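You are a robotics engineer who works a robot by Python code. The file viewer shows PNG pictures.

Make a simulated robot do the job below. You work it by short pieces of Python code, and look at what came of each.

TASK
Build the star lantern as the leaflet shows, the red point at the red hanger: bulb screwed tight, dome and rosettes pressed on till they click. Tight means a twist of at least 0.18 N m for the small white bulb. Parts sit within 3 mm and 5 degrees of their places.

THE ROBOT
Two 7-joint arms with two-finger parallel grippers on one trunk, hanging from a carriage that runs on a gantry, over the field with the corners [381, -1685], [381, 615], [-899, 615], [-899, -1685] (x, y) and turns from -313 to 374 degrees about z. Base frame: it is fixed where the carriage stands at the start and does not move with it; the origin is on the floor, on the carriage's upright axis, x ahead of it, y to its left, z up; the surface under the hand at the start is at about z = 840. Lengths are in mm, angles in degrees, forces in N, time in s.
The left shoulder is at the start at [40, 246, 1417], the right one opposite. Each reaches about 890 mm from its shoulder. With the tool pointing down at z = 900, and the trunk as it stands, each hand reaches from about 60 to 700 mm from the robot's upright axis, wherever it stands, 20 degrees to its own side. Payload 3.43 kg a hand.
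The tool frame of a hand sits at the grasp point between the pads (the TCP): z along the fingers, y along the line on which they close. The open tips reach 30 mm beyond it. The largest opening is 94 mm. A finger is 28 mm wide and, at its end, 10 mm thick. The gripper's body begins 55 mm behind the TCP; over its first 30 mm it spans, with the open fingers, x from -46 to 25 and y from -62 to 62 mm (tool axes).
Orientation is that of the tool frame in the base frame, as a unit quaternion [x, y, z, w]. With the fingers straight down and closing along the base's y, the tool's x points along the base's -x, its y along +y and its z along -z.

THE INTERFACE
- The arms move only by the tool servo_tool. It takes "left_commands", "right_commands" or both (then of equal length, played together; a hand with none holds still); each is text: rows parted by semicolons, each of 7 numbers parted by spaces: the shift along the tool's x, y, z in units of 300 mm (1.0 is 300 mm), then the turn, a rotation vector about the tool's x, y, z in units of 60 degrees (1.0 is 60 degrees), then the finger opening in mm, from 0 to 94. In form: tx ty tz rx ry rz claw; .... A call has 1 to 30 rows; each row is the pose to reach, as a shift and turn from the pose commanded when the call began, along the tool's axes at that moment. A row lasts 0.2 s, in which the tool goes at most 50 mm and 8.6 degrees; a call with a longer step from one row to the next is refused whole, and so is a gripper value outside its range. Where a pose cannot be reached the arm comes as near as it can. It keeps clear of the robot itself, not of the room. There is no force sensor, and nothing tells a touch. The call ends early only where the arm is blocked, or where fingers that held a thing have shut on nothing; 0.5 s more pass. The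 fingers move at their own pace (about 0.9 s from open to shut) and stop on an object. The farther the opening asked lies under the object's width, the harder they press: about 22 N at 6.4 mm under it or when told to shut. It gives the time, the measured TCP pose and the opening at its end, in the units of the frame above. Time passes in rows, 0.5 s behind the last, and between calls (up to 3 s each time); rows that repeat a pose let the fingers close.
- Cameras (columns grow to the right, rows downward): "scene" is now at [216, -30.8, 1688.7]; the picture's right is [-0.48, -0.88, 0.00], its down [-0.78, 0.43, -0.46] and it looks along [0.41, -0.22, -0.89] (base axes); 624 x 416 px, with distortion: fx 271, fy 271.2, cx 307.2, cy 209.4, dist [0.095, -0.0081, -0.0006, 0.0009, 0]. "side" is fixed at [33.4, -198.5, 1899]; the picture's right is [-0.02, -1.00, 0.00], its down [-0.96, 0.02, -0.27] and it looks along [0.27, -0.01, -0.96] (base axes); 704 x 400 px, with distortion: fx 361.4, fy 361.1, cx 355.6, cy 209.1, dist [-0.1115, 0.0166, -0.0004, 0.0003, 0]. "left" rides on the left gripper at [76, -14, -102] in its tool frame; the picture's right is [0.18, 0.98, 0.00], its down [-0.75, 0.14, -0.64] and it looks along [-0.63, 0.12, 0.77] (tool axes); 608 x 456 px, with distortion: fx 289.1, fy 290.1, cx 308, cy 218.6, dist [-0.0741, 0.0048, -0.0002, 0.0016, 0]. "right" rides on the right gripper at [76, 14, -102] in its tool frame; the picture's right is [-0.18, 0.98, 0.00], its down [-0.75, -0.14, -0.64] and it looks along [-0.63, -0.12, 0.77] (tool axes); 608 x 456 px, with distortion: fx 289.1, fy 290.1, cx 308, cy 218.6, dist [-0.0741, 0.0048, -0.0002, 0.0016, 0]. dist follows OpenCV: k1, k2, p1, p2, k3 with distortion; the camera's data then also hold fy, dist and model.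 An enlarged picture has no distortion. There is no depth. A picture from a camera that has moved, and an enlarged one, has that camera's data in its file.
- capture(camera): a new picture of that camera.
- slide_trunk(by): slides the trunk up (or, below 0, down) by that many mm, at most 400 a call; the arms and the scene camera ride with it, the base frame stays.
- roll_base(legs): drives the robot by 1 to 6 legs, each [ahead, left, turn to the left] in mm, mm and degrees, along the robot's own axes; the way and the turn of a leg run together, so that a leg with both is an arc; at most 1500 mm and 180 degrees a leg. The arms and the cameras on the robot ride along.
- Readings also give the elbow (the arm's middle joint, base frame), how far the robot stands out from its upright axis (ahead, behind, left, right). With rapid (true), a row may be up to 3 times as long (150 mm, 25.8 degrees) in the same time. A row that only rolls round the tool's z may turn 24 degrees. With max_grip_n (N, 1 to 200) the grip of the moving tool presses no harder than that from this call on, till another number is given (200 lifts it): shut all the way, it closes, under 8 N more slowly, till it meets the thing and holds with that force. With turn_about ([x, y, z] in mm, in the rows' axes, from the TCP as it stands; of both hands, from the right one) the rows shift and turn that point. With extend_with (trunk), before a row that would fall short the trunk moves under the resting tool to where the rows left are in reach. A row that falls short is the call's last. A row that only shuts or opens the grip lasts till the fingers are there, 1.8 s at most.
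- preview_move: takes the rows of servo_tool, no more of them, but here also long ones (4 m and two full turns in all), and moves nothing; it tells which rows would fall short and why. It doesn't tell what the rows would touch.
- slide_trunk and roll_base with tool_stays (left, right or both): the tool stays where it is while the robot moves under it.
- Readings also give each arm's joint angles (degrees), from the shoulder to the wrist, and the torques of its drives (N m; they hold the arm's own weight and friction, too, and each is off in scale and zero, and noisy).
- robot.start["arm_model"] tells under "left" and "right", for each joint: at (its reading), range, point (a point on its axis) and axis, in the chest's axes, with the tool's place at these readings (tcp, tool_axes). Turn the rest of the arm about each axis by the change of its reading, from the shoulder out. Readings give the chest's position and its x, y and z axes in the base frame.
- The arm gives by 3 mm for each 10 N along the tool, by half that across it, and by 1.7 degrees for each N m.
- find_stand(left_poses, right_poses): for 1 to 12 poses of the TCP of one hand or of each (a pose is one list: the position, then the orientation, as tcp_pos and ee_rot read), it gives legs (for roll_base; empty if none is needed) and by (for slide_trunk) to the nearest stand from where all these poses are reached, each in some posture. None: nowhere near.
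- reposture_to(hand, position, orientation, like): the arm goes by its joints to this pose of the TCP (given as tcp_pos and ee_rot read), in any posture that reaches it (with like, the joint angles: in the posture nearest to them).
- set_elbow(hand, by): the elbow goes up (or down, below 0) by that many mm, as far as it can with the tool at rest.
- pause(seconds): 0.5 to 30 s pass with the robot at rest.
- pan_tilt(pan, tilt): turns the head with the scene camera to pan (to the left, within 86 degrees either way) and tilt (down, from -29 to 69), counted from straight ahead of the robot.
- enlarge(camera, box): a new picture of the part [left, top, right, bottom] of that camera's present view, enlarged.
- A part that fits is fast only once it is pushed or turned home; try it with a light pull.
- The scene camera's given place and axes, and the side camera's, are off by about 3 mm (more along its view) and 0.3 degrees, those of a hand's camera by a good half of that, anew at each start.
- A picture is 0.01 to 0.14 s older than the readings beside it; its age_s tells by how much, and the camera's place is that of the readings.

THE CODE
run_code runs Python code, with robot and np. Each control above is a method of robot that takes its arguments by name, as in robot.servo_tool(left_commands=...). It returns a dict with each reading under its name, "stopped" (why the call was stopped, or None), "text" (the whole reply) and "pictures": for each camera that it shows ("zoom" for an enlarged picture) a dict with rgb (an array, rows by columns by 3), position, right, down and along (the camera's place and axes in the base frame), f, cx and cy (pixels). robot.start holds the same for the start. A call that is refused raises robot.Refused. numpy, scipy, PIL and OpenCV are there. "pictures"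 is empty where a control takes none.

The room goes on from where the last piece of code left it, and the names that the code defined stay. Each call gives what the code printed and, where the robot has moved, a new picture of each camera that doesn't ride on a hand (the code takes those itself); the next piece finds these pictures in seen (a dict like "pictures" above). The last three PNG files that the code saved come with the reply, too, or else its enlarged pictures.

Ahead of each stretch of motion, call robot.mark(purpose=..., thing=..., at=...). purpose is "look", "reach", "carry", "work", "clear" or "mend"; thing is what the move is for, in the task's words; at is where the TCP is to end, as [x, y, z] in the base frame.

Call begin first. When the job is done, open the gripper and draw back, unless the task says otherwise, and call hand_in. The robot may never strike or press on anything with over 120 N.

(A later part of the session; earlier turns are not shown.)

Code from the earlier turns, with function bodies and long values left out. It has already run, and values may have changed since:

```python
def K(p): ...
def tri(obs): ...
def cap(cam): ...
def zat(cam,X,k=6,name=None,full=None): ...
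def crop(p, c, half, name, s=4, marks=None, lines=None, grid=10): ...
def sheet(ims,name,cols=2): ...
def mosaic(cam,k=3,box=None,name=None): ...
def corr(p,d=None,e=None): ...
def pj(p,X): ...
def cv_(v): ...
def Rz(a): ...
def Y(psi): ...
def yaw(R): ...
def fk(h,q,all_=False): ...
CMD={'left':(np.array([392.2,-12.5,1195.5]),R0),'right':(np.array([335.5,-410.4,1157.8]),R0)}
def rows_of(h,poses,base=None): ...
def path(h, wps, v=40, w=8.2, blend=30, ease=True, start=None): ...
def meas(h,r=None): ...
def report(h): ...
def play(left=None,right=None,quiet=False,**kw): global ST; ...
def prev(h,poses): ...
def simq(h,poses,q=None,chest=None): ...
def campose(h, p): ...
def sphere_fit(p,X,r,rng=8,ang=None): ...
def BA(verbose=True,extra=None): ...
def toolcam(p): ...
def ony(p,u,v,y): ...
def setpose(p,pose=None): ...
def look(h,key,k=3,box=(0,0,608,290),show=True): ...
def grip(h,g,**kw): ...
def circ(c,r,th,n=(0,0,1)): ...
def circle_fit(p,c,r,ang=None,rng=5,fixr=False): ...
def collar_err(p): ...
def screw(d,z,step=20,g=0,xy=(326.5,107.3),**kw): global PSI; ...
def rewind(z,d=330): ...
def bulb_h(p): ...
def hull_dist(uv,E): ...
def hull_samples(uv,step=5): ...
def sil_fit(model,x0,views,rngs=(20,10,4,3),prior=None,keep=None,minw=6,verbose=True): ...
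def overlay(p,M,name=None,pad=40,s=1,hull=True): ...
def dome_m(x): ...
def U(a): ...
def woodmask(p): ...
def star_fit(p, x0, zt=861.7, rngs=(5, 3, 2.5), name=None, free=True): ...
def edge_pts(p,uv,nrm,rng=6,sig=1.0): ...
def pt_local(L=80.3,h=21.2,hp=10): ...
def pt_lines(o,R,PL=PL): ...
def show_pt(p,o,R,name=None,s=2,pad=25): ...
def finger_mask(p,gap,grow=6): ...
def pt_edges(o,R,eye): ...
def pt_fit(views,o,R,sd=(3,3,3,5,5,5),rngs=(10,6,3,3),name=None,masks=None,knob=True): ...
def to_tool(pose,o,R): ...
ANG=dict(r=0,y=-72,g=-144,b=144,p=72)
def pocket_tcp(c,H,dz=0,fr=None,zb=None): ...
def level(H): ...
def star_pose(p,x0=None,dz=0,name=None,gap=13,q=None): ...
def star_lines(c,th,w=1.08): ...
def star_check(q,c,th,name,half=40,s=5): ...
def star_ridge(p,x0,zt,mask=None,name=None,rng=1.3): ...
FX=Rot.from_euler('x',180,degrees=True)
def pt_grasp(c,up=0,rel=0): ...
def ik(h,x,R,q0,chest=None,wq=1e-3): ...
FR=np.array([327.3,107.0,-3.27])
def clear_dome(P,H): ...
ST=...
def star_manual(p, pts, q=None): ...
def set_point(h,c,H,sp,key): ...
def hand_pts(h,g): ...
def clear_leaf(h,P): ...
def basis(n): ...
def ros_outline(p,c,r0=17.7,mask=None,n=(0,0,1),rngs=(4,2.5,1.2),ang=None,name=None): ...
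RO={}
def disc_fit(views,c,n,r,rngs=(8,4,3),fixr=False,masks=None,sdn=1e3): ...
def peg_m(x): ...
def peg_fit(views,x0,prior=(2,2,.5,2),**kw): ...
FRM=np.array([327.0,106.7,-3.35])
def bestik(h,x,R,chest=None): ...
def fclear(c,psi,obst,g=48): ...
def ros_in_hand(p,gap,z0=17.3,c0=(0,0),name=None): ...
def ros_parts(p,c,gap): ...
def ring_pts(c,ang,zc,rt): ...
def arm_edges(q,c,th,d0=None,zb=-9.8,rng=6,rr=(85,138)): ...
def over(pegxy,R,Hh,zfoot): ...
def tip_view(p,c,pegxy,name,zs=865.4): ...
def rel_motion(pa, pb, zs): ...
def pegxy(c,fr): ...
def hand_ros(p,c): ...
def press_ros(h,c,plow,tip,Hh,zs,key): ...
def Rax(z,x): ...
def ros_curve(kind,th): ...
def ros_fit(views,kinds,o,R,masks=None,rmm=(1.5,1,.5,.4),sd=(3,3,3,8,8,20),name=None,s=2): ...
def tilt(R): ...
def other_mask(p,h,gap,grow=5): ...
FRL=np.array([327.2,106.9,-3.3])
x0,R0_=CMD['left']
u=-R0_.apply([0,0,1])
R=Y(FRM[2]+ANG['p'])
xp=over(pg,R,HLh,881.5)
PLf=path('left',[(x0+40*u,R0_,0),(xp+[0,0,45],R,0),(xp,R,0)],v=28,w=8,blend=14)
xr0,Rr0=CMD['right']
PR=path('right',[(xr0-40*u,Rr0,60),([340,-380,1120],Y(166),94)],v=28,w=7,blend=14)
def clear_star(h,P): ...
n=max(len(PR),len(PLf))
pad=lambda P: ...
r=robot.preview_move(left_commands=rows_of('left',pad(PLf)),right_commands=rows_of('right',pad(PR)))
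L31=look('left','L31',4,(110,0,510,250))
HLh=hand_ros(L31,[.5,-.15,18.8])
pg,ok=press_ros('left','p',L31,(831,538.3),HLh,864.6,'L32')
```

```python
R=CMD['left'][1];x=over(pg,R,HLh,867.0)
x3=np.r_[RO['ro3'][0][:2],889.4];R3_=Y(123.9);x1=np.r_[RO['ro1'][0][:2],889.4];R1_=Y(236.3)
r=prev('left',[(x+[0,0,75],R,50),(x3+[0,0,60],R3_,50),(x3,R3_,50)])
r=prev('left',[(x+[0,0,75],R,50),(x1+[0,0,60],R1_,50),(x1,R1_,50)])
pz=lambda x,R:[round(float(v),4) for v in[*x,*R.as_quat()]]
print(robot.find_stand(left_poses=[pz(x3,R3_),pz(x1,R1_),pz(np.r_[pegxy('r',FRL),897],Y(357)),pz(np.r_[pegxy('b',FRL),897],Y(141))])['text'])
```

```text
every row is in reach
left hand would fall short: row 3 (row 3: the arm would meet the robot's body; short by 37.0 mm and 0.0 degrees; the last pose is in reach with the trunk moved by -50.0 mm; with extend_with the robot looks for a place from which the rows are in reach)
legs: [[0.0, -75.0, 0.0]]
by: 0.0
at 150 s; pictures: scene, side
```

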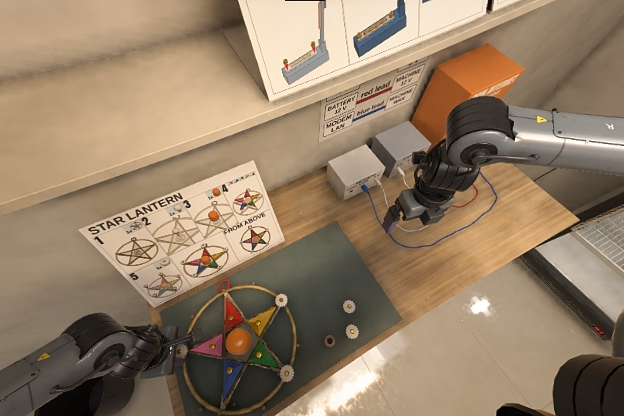

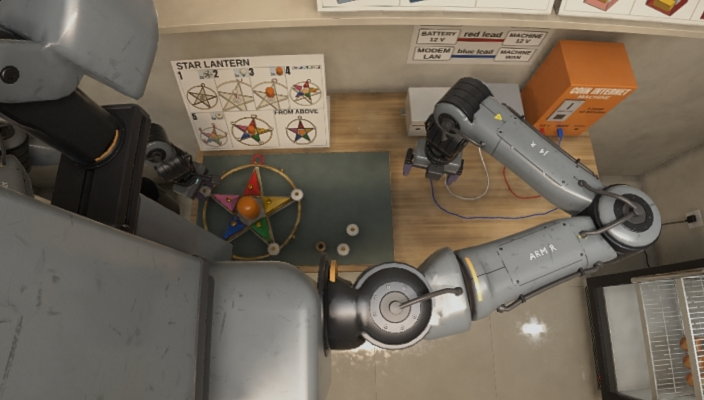

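```python
robot.mark(purpose='clear',thing='rosette',at=list(x+[0,0,78]))
play(left=[(x,R,0),(x,R,50)]+path('left',[(x+[0,0,78],R,50)],v=32,start=(x,R,50)))
b0=dict(ST)
robot.mark(purpose='reach',thing='rosette',at=list(x3))
ST=robot.roll_base(legs=[[0,-100,0]]);print(ST['text'])
for h in('left','right'): print(h,meas(h)[0]-meas(h,b0)[0],meas(h)[0]-CMD[h][0],np.degrees((meas(h)[1]*meas(h,b0)[1].inv()).as_rotvec()))
print(b0['robot x, y, heading'],b0['chest position'])
```

```text
left t 152.1 tcp [381.3 244.2 985.5] err [-0.52 -0.4   1.5 ] rot err [-0.06  0.09 -0.25] gap 49.3 
  q [90.1, 45.8, -123.8, 113.7, -58.5, -12.8, -137.2] tau [17.17, -1.65, 6.55, 2.02, -0.13, 0.26, 0.14] chest [-0.5, 0.6, 1418.7]
time_s: 153.4
left_tcp_pos: [382.2, 143.8, 985.4]
left_ee_rot: [-0.563, 0.826, 0.0, -0.002]
left_finger_gap: 49.3
left_joint angles: [90.1, 45.7, -123.8, 113.7, -58.5, -12.7, -137.2]
left_joint torques: [16.47, -0.56, 6.42, 1.61, 0.01, 0.21, 0.04]
left_elbow: [295.4, 373.0, 1401.8]
right_tcp_pos: [340.0, -480.0, 1120.8]
right_ee_rot: [0.993, -0.121, -0.002, 0.0]
right_finger_gap: 93.8
right_joint angles: [96.7, 79.1, -104.0, 127.5, -83.4, -3.4, -28.0]
right_joint torques: [8.89, -2.71, 8.29, -1.16, 0.28, -0.2, -0.06]
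right_elbow: [134.7, -674.3, 1424.8]
trunk travel left (down, up): [-732.0, 49.0]
robot x, y, heading: [-2.0, -101.4, 0.0]
stands out: [458.0, 94.0, 551.0, 646.0]
chest position: [-0.9, -100.4, 1419.0]
chest axes: [[1.0, 0.0011, 0.0], [-0.0011, 1.0, -0.0001], [0.0, 0.0001, 1.0]]
head pan, tilt: [-28.8, 62.3]
left [   0.9 -100.4   -0.1] [   0.38 -100.8     1.4 ] [-0.06  0.09  0.16]
right [  0.6 -99.7   1.2] [   0.  -100.     0.8] [0. 0. 0.]
[2.7, -0.3, -0.0] [-0.5, 0.6, 1418.7]
at 153 s; pictures: scene, side
```

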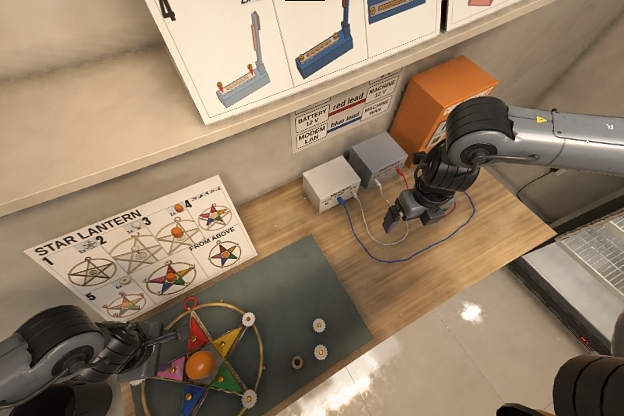

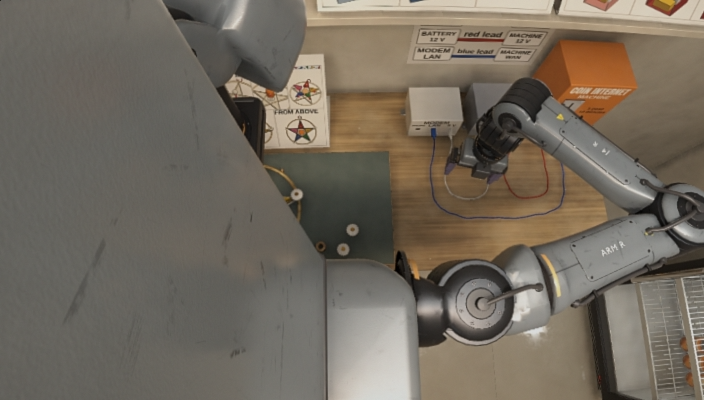

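```python
for h in CMD: CMD[h]=(CMD[h][0]+[.3,-100.3,.2],Rz(.03)*CMD[h][1])
P=path('left',[([310,20,980],Y(92),50),(x3+[0,0,50],R3_,50),(x3,R3_,50)],v=38,blend=18)
r=prev('left',P);assert 'every row is in reach' in r['text']
play(left=P)
L33=look('left','L33');Hr=ros_in_hand(L33,50);print(Hr)
for f in ros_parts(L33,Hr[0],50): print(f)
```

```text
every row is in reach
left t 156.3 tcp [ 198.9 -170.5  893.2] err [-2.24 -0.5   3.8 ] rot err [-0.   -0.   -0.26] gap 49.3 
  q [63.2, -8.9, -118.9, 95.5, -68.2, -28.7, -40.6] tau [13.06, -4.99, 6.54, 3.89, -0.02, 0.07, 0.07] chest [-0.5, -100.7, 1419.5]
L33 cam-cmd [-1.29 -0.4   1.99] [-0.08 -0.04 -0.24] fk-cmd [-2.05 -0.88  1.75] [-0.03 -0.09 -0.16]
(array([-0.19, -1.48, 19.59]), (0.91, -11.22, 237, 0.0))
(array([ 0.02, -1.5 , 39.79]), 13.05, np.float64(0.05243050800426996))
(array([-0.2 , -1.49, 15.59]), np.float64(5.888830041207731), np.float64(0.045914564465913354))
(array([-0.17, -1.49, 12.59]), np.float64(3.857257557325001), np.float64(0.03476633740780288))
at 156 s; pictures: scene, side, L33.png
```

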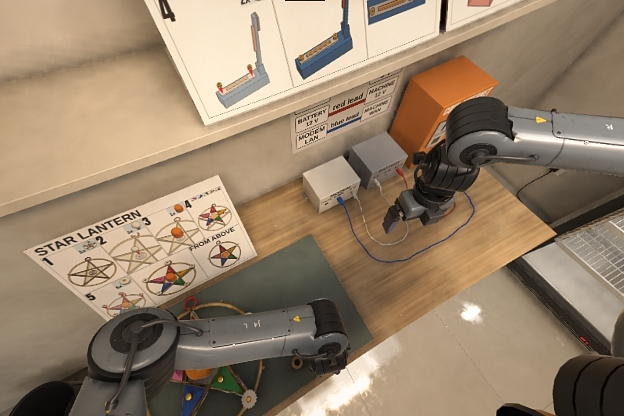

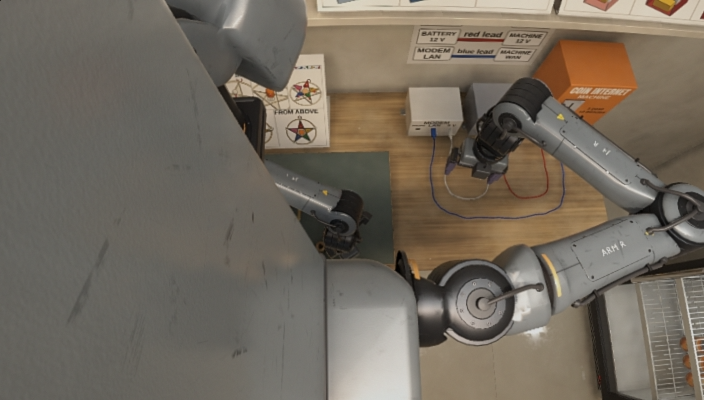

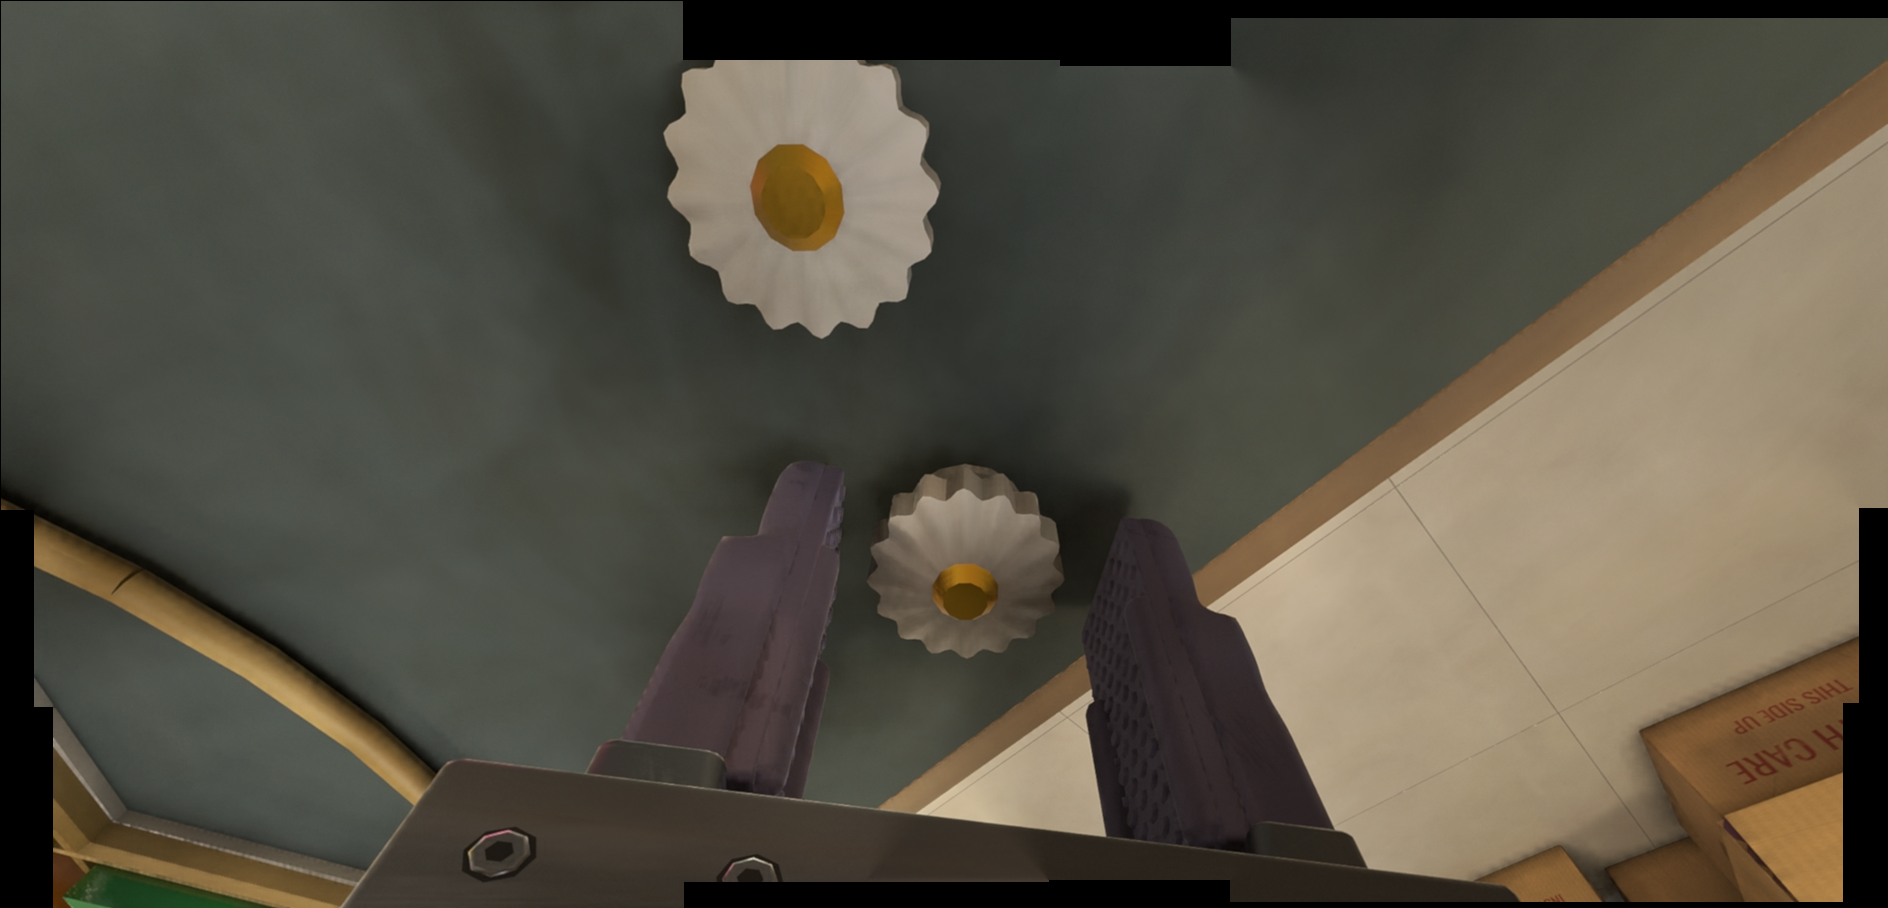

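```python
CMD['left']=(CMD['left'][0]+[-1.1,-.8,2.0],Rz(-.12)*CMD['left'][1])
x0,R0_=CMD['left'];xc=x0+R0_.apply([0,-1.3,1.5])
play(left=[(xc,R0_,44),(xc,R0_,0)])
L34=look('left','L34',6,(250,140,370,240),show=False);tc=toolcam(L34)
Hh=ros_fit([tc],[['top','btn','btntop']],[-.2,-.2,38.3],FX*Rz(11.25),masks=[finger_mask(L34,31)],sd=(2,2,.7,.3,.3,10),rmm=(1.5,1,.5,.4));print(Hh[0])
HLh=Hh[0];R=Y(FRM[2]+ANG['b']);pg=pegxy('b',FRL);xp=over(pg,R,HLh,881.8)
robot.mark(purpose='carry',thing='rosette',at=list(xp))
P=path('left',[(xc+[0,0,62],R0_,0),([208,20,962],Y(132),0),(xp+[0,0,32],R,0),(xp,R,0)],v=34,blend=14)
print(np.array([p[0] for p in P]).round().tolist())
play(left=P)
L35=look('left','L35',4,(110,0,510,250));HLh=hand_ros(L35,HLh-[0,0,20.2]);tip_view(L35,'b',pg,'a.png',864.6)
```

```text
left t 157.3 tcp [ 201.1 -169.7  888.2] err [-0.02  0.38 -1.7 ] rot err [-0.05  0.16 -0.14] gap 32.5 
  q [63.2, -8.7, -119.1, 95.3, -67.8, -28.6, -41.2] tau [12.75, -5.63, 6.88, 4.3, -0.05, 0.15, 0.12] chest [-0.5, -100.6, 1419.4]
L34 cam-cmd [ 0.66  0.6  -0.31] [-0.02 -0.1  -0.16] fk-cmd [-0.75  0.5  -0.72] [-0.01 -0.03 -0.2 ]
ros_fit d [-0.16  0.08 -0.79  0.11  0.02  0.36] sd [0.22 0.1  0.25 0.23 0.2  0.2 ] n 303 med mm 0.029
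[-0.36 -0.12 37.51]
[[201.0, -170.0, 910.0], [201.0, -170.0, 943.0], [202.0, -146.0, 953.0], [203.0, -113.0, 955.0], [204.0, -80.0, 957.0], [206.0, -47.0, 958.0], [207.0, -13.0, 960.0], [208.0, 20.0, 962.0], [209.0, 53.0, 960.0], [210.0, 86.0, 958.0], [211.0, 119.0, 956.0], [212.0, 152.0, 954.0], [213.0, 185.0, 952.0], [214.0, 200.0, 933.0], [214.0, 200.0, 919.0]]
left t 160.7 tcp [212.  202.2 917.7] err [-1.65  2.51 -1.61] rot err [-0.   -0.   -0.06] gap 32.5 
  q [67.5, 67.0, -123.0, 127.2, -46.9, -36.9, -81.6] tau [8.97, 2.9, 4.01, 5.4, -0.04, 0.21, 0.09] chest [-0.4, -100.7, 1419.3]
L35 cam-cmd [-0.36  0.6   0.09] [-0.08  0.13 -0.09] fk-cmd [-0.51  1.03 -1.37] [-0.06  0.08 -0.19]
(array([ 0.02, -0.21, 37.51]), 13.05, np.float64(0.057886074918492625))
(array([-0.25, -0.11, 13.31]), np.float64(5.910915656729377), np.float64(0.0492761780445532))
(array([-0.27, -0.1 , 10.31]), np.float64(3.8925525394448313), np.float64(0.030337387063185783))
foot - button [ 0.08 -0.11]
expected tip px [837.87 544.52]
at 161 s; pictures: scene, side, L35.png, a.png
```

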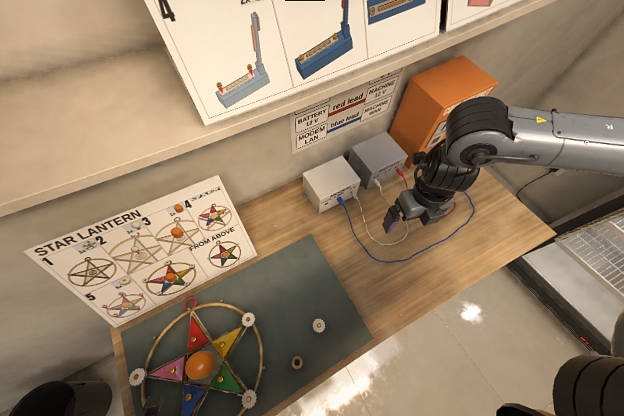

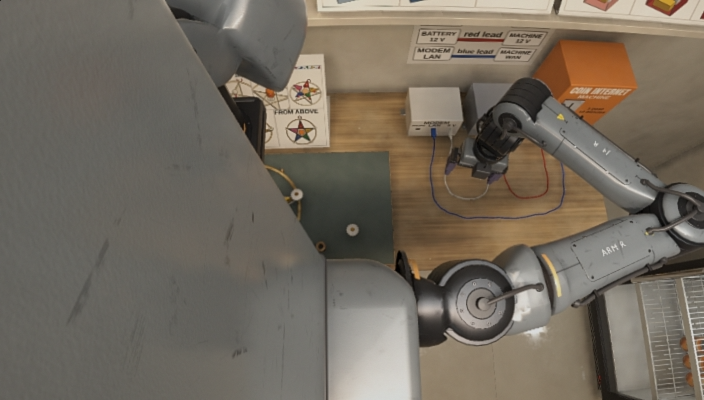

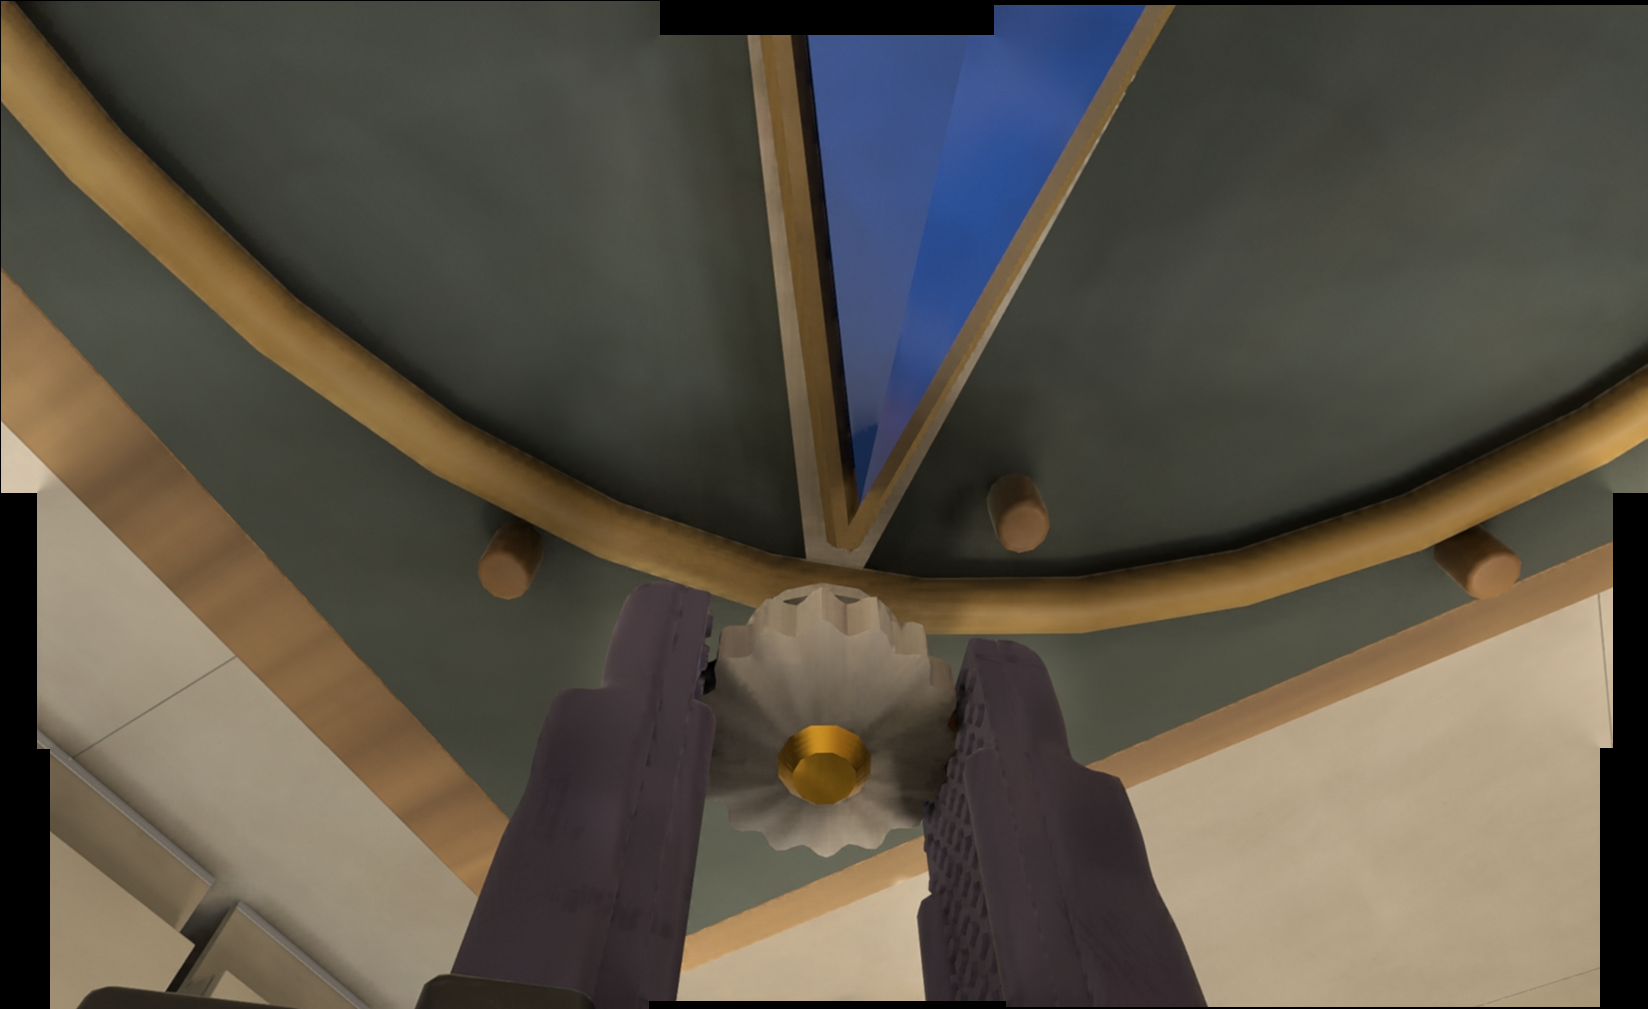

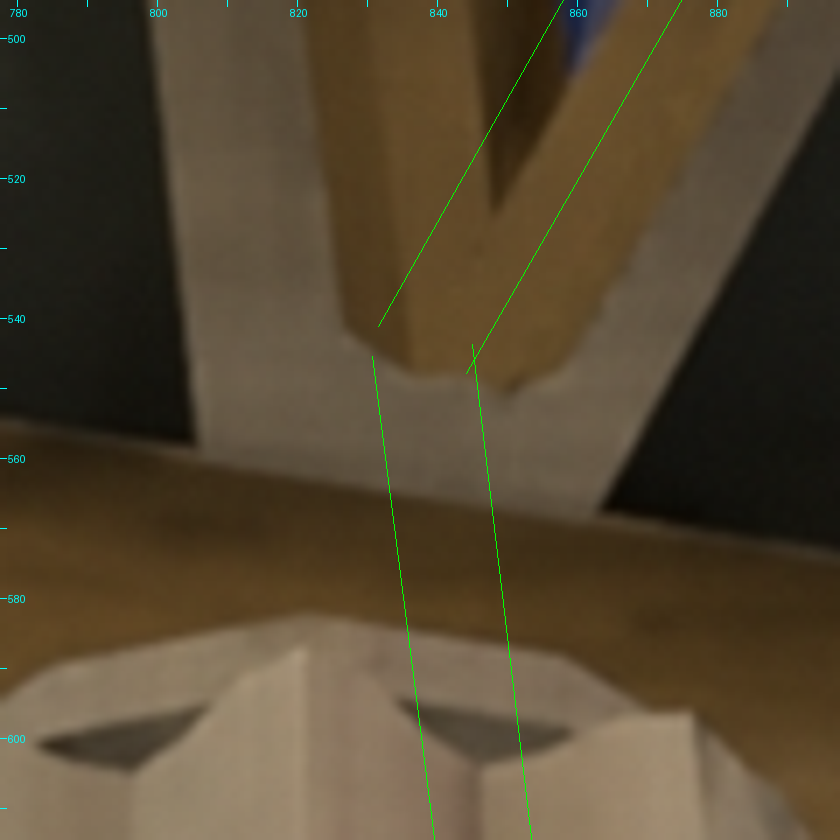

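```python
pg,ok=press_ros('left','b',L35,(843.3,548.3),HLh,865.4,'L36');print(ok)
```

```text
peg [212.84 199.43] shift [-0.74 -0.52]
left t 162.1 tcp [212.2 200.5 903.8] err [-0.71  1.34  5.89] rot err [-0.15 -0.07 -0.17] gap 32.6 
  q [65.4, 65.6, -123.2, 124.8, -44.0, -37.2, -83.5] tau [7.05, 3.28, 2.16, 1.64, 0.37, -0.19, 0.05] chest [-0.5, -101.2, 1419.7]
L36a cam-cmd [1.37 1.17 7.28] [-0.08  0.04 -0.29] fk-cmd [-0.47 -0.02  5.24] [-0.13  0.04 -0.29]
went down by (array([17.34, -0.95,  0.32]), 5598)
left t 163.0 tcp [212.7 199.7 906.2] err [-0.21  0.54 -1.91] rot err [ 0.04  0.11 -0.06] gap 32.5 
  q [65.7, 65.8, -122.9, 125.3, -45.0, -37.2, -82.7] tau [9.75, 4.16, 3.91, 5.68, -0.16, 0.23, 0.16] chest [-1.0, -100.7, 1420.1]
L36b cam-cmd [ 0.29  0.86 -1.1 ] [ 0.01  0.09 -0.16] fk-cmd [-0.83  0.66 -1.22] [ 0.02  0.13 -0.14]
slip in the pull (array([ 0.12, -0.27,  0.1 ]), 5598)
True
at 163 s; pictures: scene, side, L36a.png, L36b.png
```

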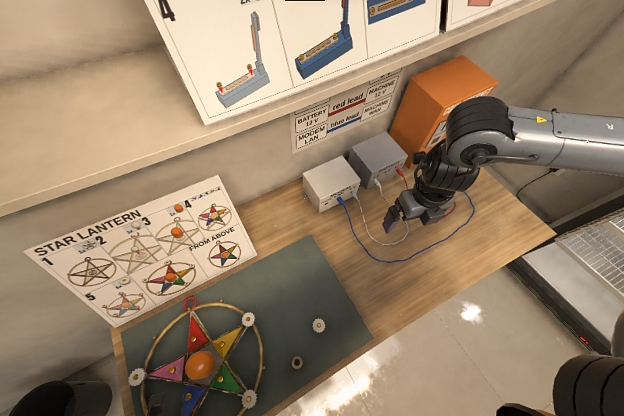

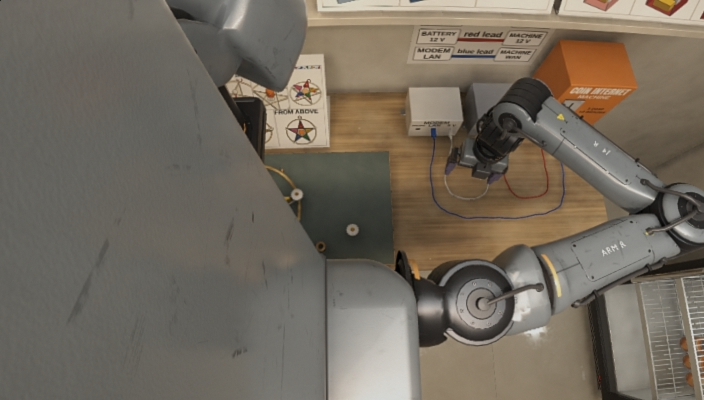

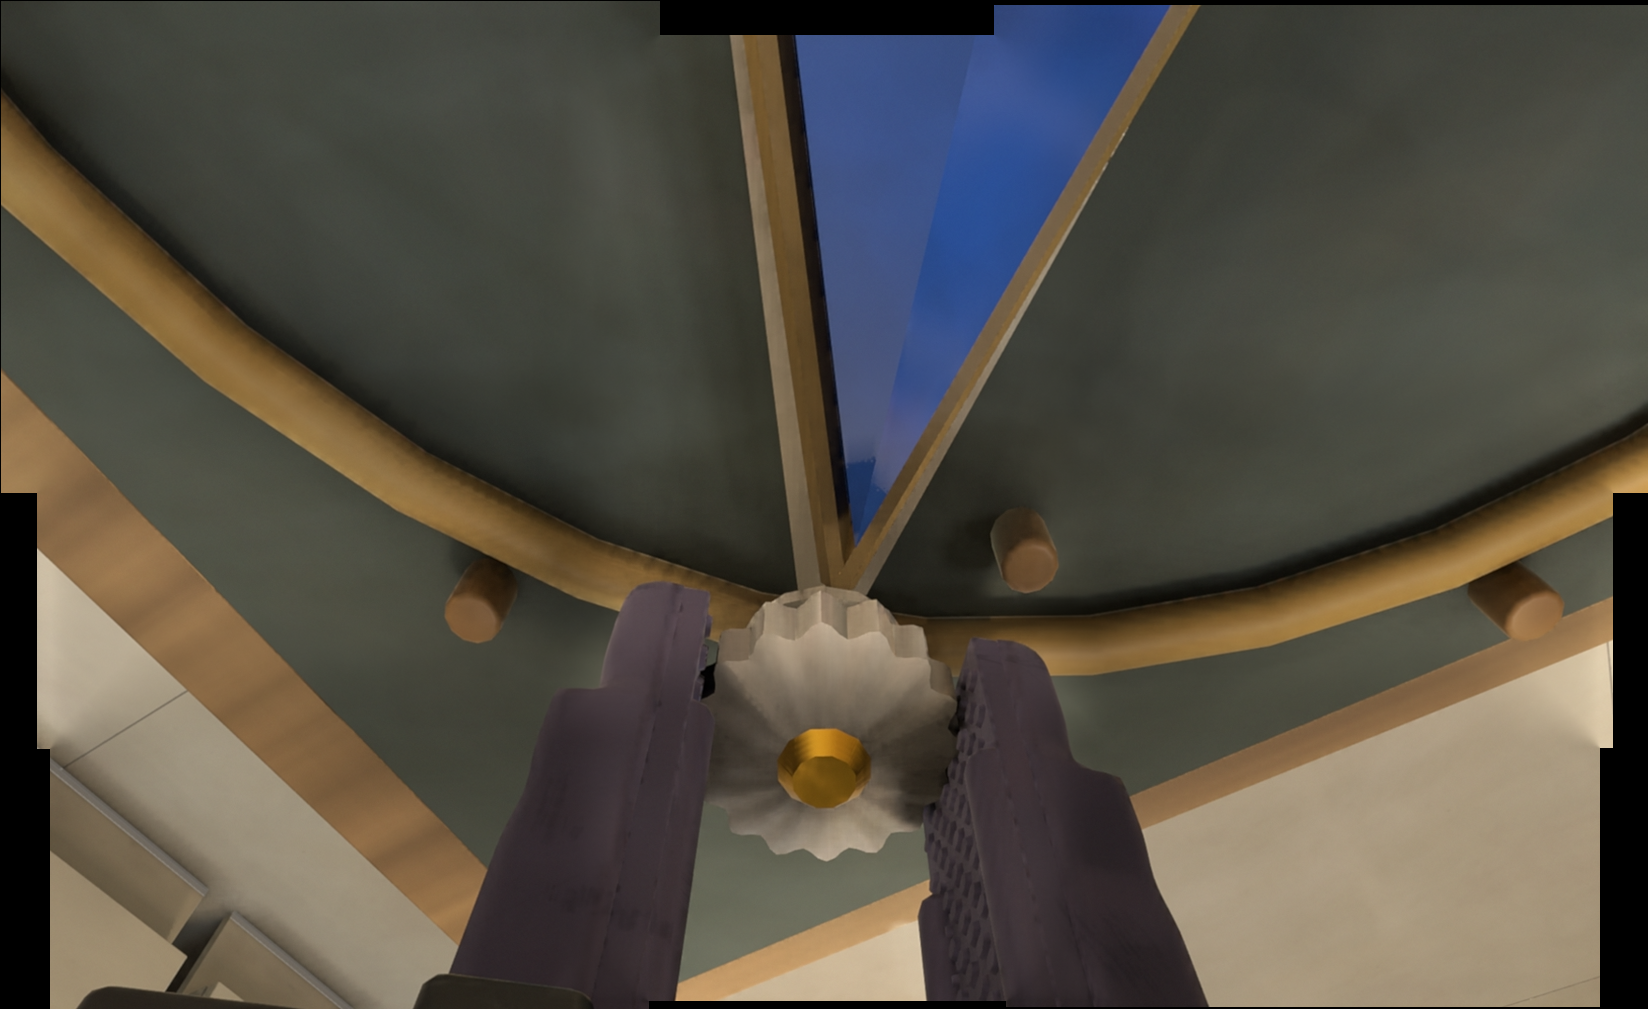

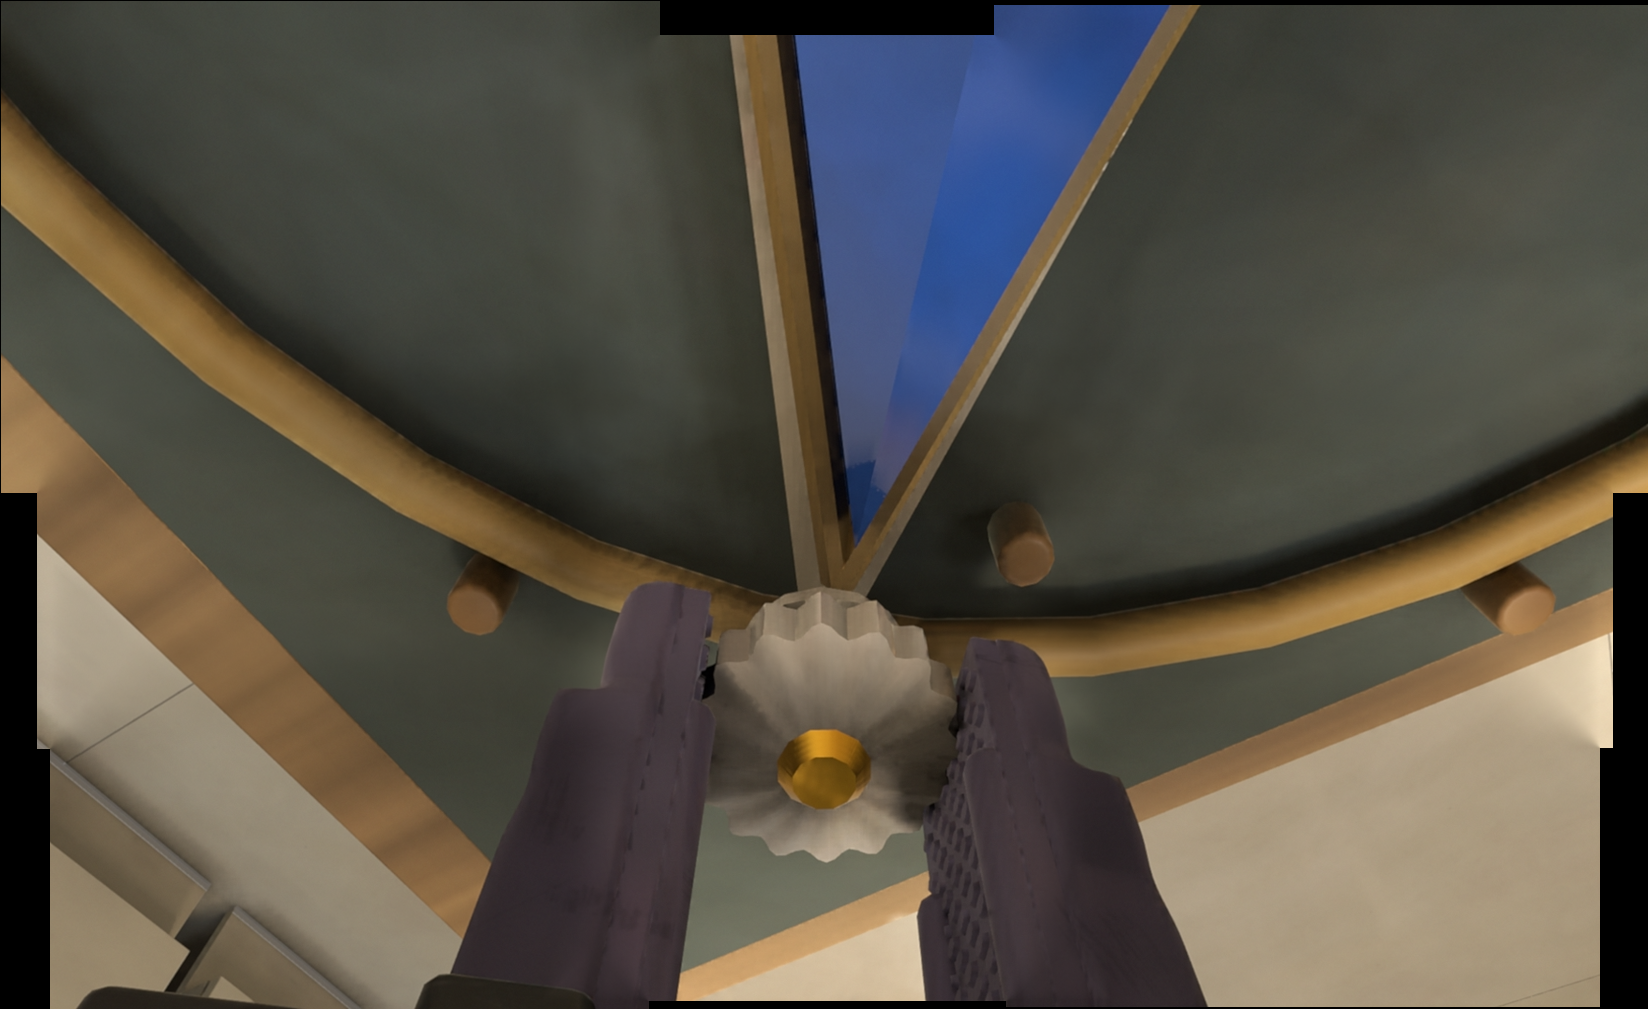

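```python
R=CMD['left'][1];x=over(pg,R,HLh,866.9)
x1=np.r_[RO['ro1'][0][:2],889.8];R1_=Y(258.85)
P=path('left',[(x+[0,0,50],Rz(3)*R,50),([225,0,958],Y(200),50),(x1+[0,0,50],R1_,50),(x1,R1_,50)],v=36,blend=16,start=(x,R,50))
r=prev('left',P);assert 'every row is in reach' in r['text']
robot.mark(purpose='clear',thing='rosette',at=list(x+[0,0,50]))
play(left=[(x,R,0),(x,R,50)],quiet=True)
robot.mark(purpose='reach',thing='rosette',at=list(x1))
play(left=P)
L37=look('left','L37');Hr=ros_in_hand(L37,50);print(Hr)
for f in ros_parts(L37,Hr[0],50): print(f)
```

```text
every row is in reach
left t 168.1 tcp [ 257.5 -196.6  888.5] err [-0.57  1.17 -1.3 ] rot err [-0.09 -0.07 -0.3 ] gap 49.7 
  q [64.0, -10.1, -115.1, 84.5, -67.4, -23.7, 84.1] tau [14.58, -5.45, 6.62, 3.52, -0.01, 0.12, 0.14] chest [-0.8, -101.4, 1418.8]
L37 cam-cmd [ 1.47  0.6  -0.34] [ 0.03 -0.17 -0.29] fk-cmd [-0.09 -0.55 -0.64] [-0.05 -0.14 -0.32]
(array([-1.26, -1.24, 17.05]), (0.93, -11.12, 240, 0.05))
(array([-1.01, -1.35, 37.25]), 13.05, np.float64(0.046350943499876784))
(array([-1.23, -1.22, 13.05]), np.float64(5.884444392068718), np.float64(0.045487160996945164))
(array([-1.26, -1.24, 10.05]), np.float64(3.87804011904182), np.float64(0.03813997824069659))
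at 168 s; pictures: scene, side, L37.png
```

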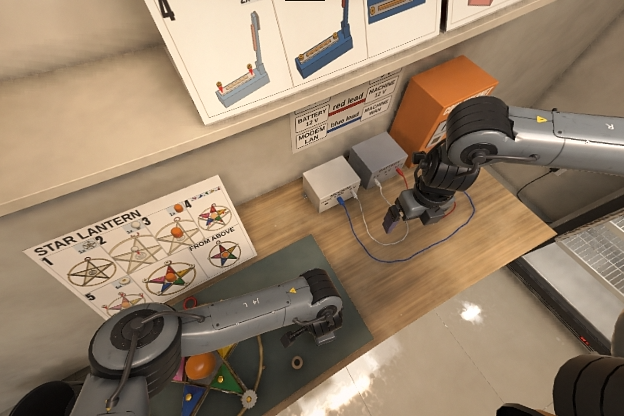

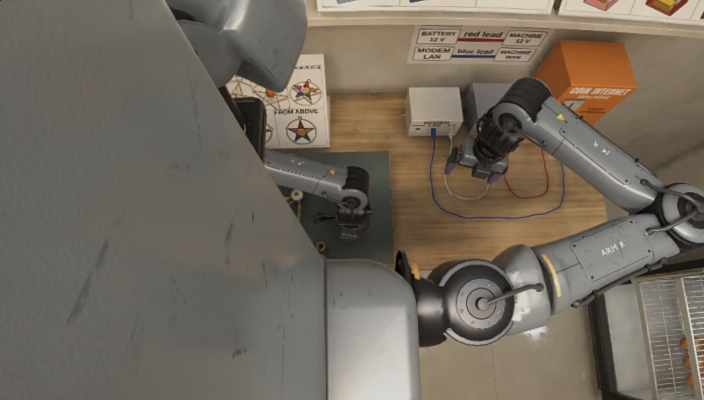

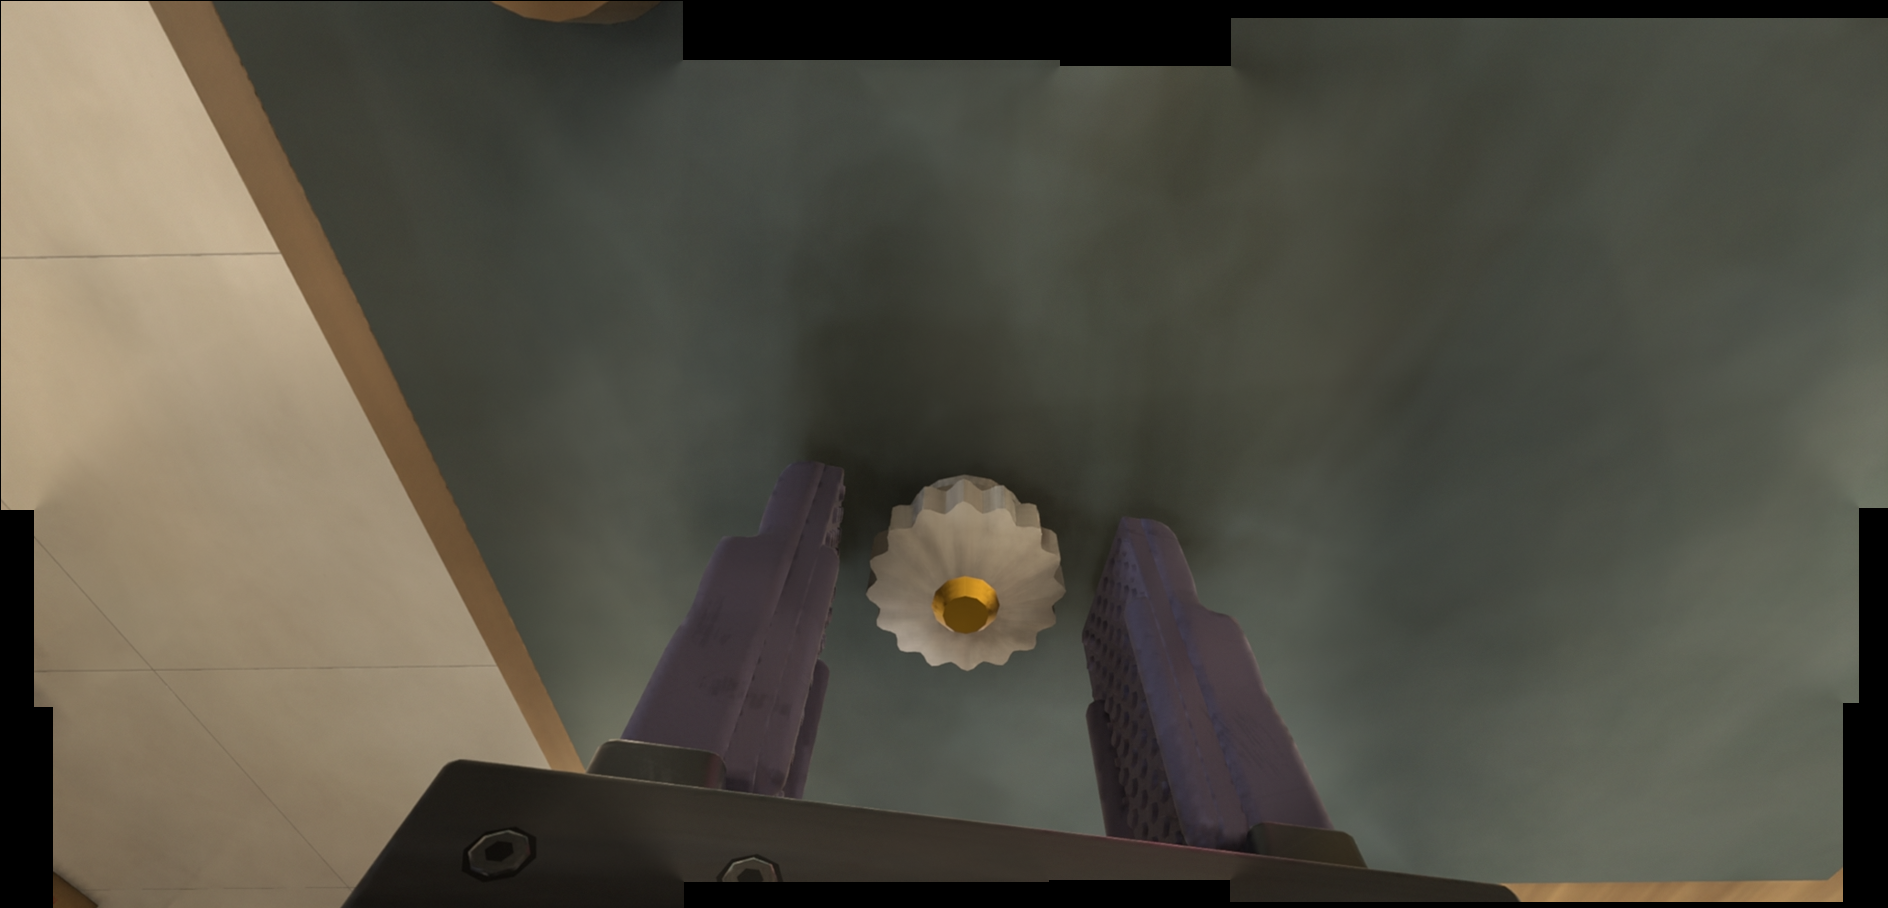

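```python
x0,R0_=CMD['left'];xc=x0+R0_.apply([-.7,-.9,0])
R=Y(FRM[2]+ANG['r']+.2);pg=pegxy('r',FRL+[0,-.4,0]);xp=over(pg,R,np.array([-.5,-.15,37.25]),882)
P=path('left',[(xc+[0,0,50],Rz(3)*R0_,0),([420,-80,962],Y(320),0),(xp+[0,0,32],R,0),(xp,R,0)],v=34,blend=14,start=(xc,R0_,0))
r=prev('left',P);print(clear_leaf('left',P));assert 'every row is in reach' in r['text'] and clear_leaf('left',P)>20
play(left=[(xc,R0_,44),(xc,R0_,0)])
robot.mark(purpose='carry',thing='rosette',at=list(xp))
play(left=P)
L38=look('left','L38',4,(110,0,510,250))
Hh=ros_fit([toolcam(L38)],[['top','btn','btntop']],[-.5,-.15,37.25],FX*Rz(11.25),masks=[finger_mask(L38,31)],sd=(2,2,.5,.3,.3,10),rmm=(1.5,1,.5,.4));print(Hh[0])
HLh=hand_ros(L38,Hh[0]-[0,0,20.2]);tip_view(L38,'r',pg,'a.png',865.2)
```

```text
every row is in reach
56.8740133850959
left t 169.1 tcp [ 257.8 -197.8  890.2] err [0.75 0.49 0.4 ] rot err [-0.09 -0.07 -0.13] gap 32.6 
  q [63.9, -10.2, -115.1, 84.6, -67.4, -23.8, 84.3] tau [14.48, -6.2, 7.33, 3.56, -0.11, 0.16, 0.04] chest [-0.8, -101.4, 1418.8]
left t 172.7 tcp [473.5  99.7 919. ] err [ 0.03  1.48 -0.25] rot err [-0.23  0.01 -0.17] gap 32.6 
  q [70.5, 32.9, -103.6, 83.6, -64.0, -13.4, 136.3] tau [19.58, 0.5, 7.33, 2.5, -0.02, 0.11, 0.06] chest [-0.3, -100.2, 1420.1]
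L38 cam-cmd [ 0.11  1.62 -0.73] [ 0.03  0.06 -0.09] fk-cmd [-0.96  1.51 -0.64] [-0.06  0.13 -0.11]
ros_fit d [-0.56  0.02 -0.2   0.01  0.03 -0.08] sd [0.21 0.1  0.24 0.23 0.2  0.2 ] n 297 med mm 0.032
[-1.06 -0.13 37.05]
(array([-0.76, -0.18, 37.05]), 13.05, np.float64(0.03876893052814179))
(array([-1.07, -0.13, 12.85]), np.float64(5.906487721898001), np.float64(0.05283268140123898))
(array([-1.05, -0.13,  9.85]), np.float64(3.909742327744628), np.float64(0.0378635382802579))
foot - button [ 0.11 -0.06]
expected tip px [837.82 547.23]
at 173 s; pictures: scene, side, L38.png, a.png
```

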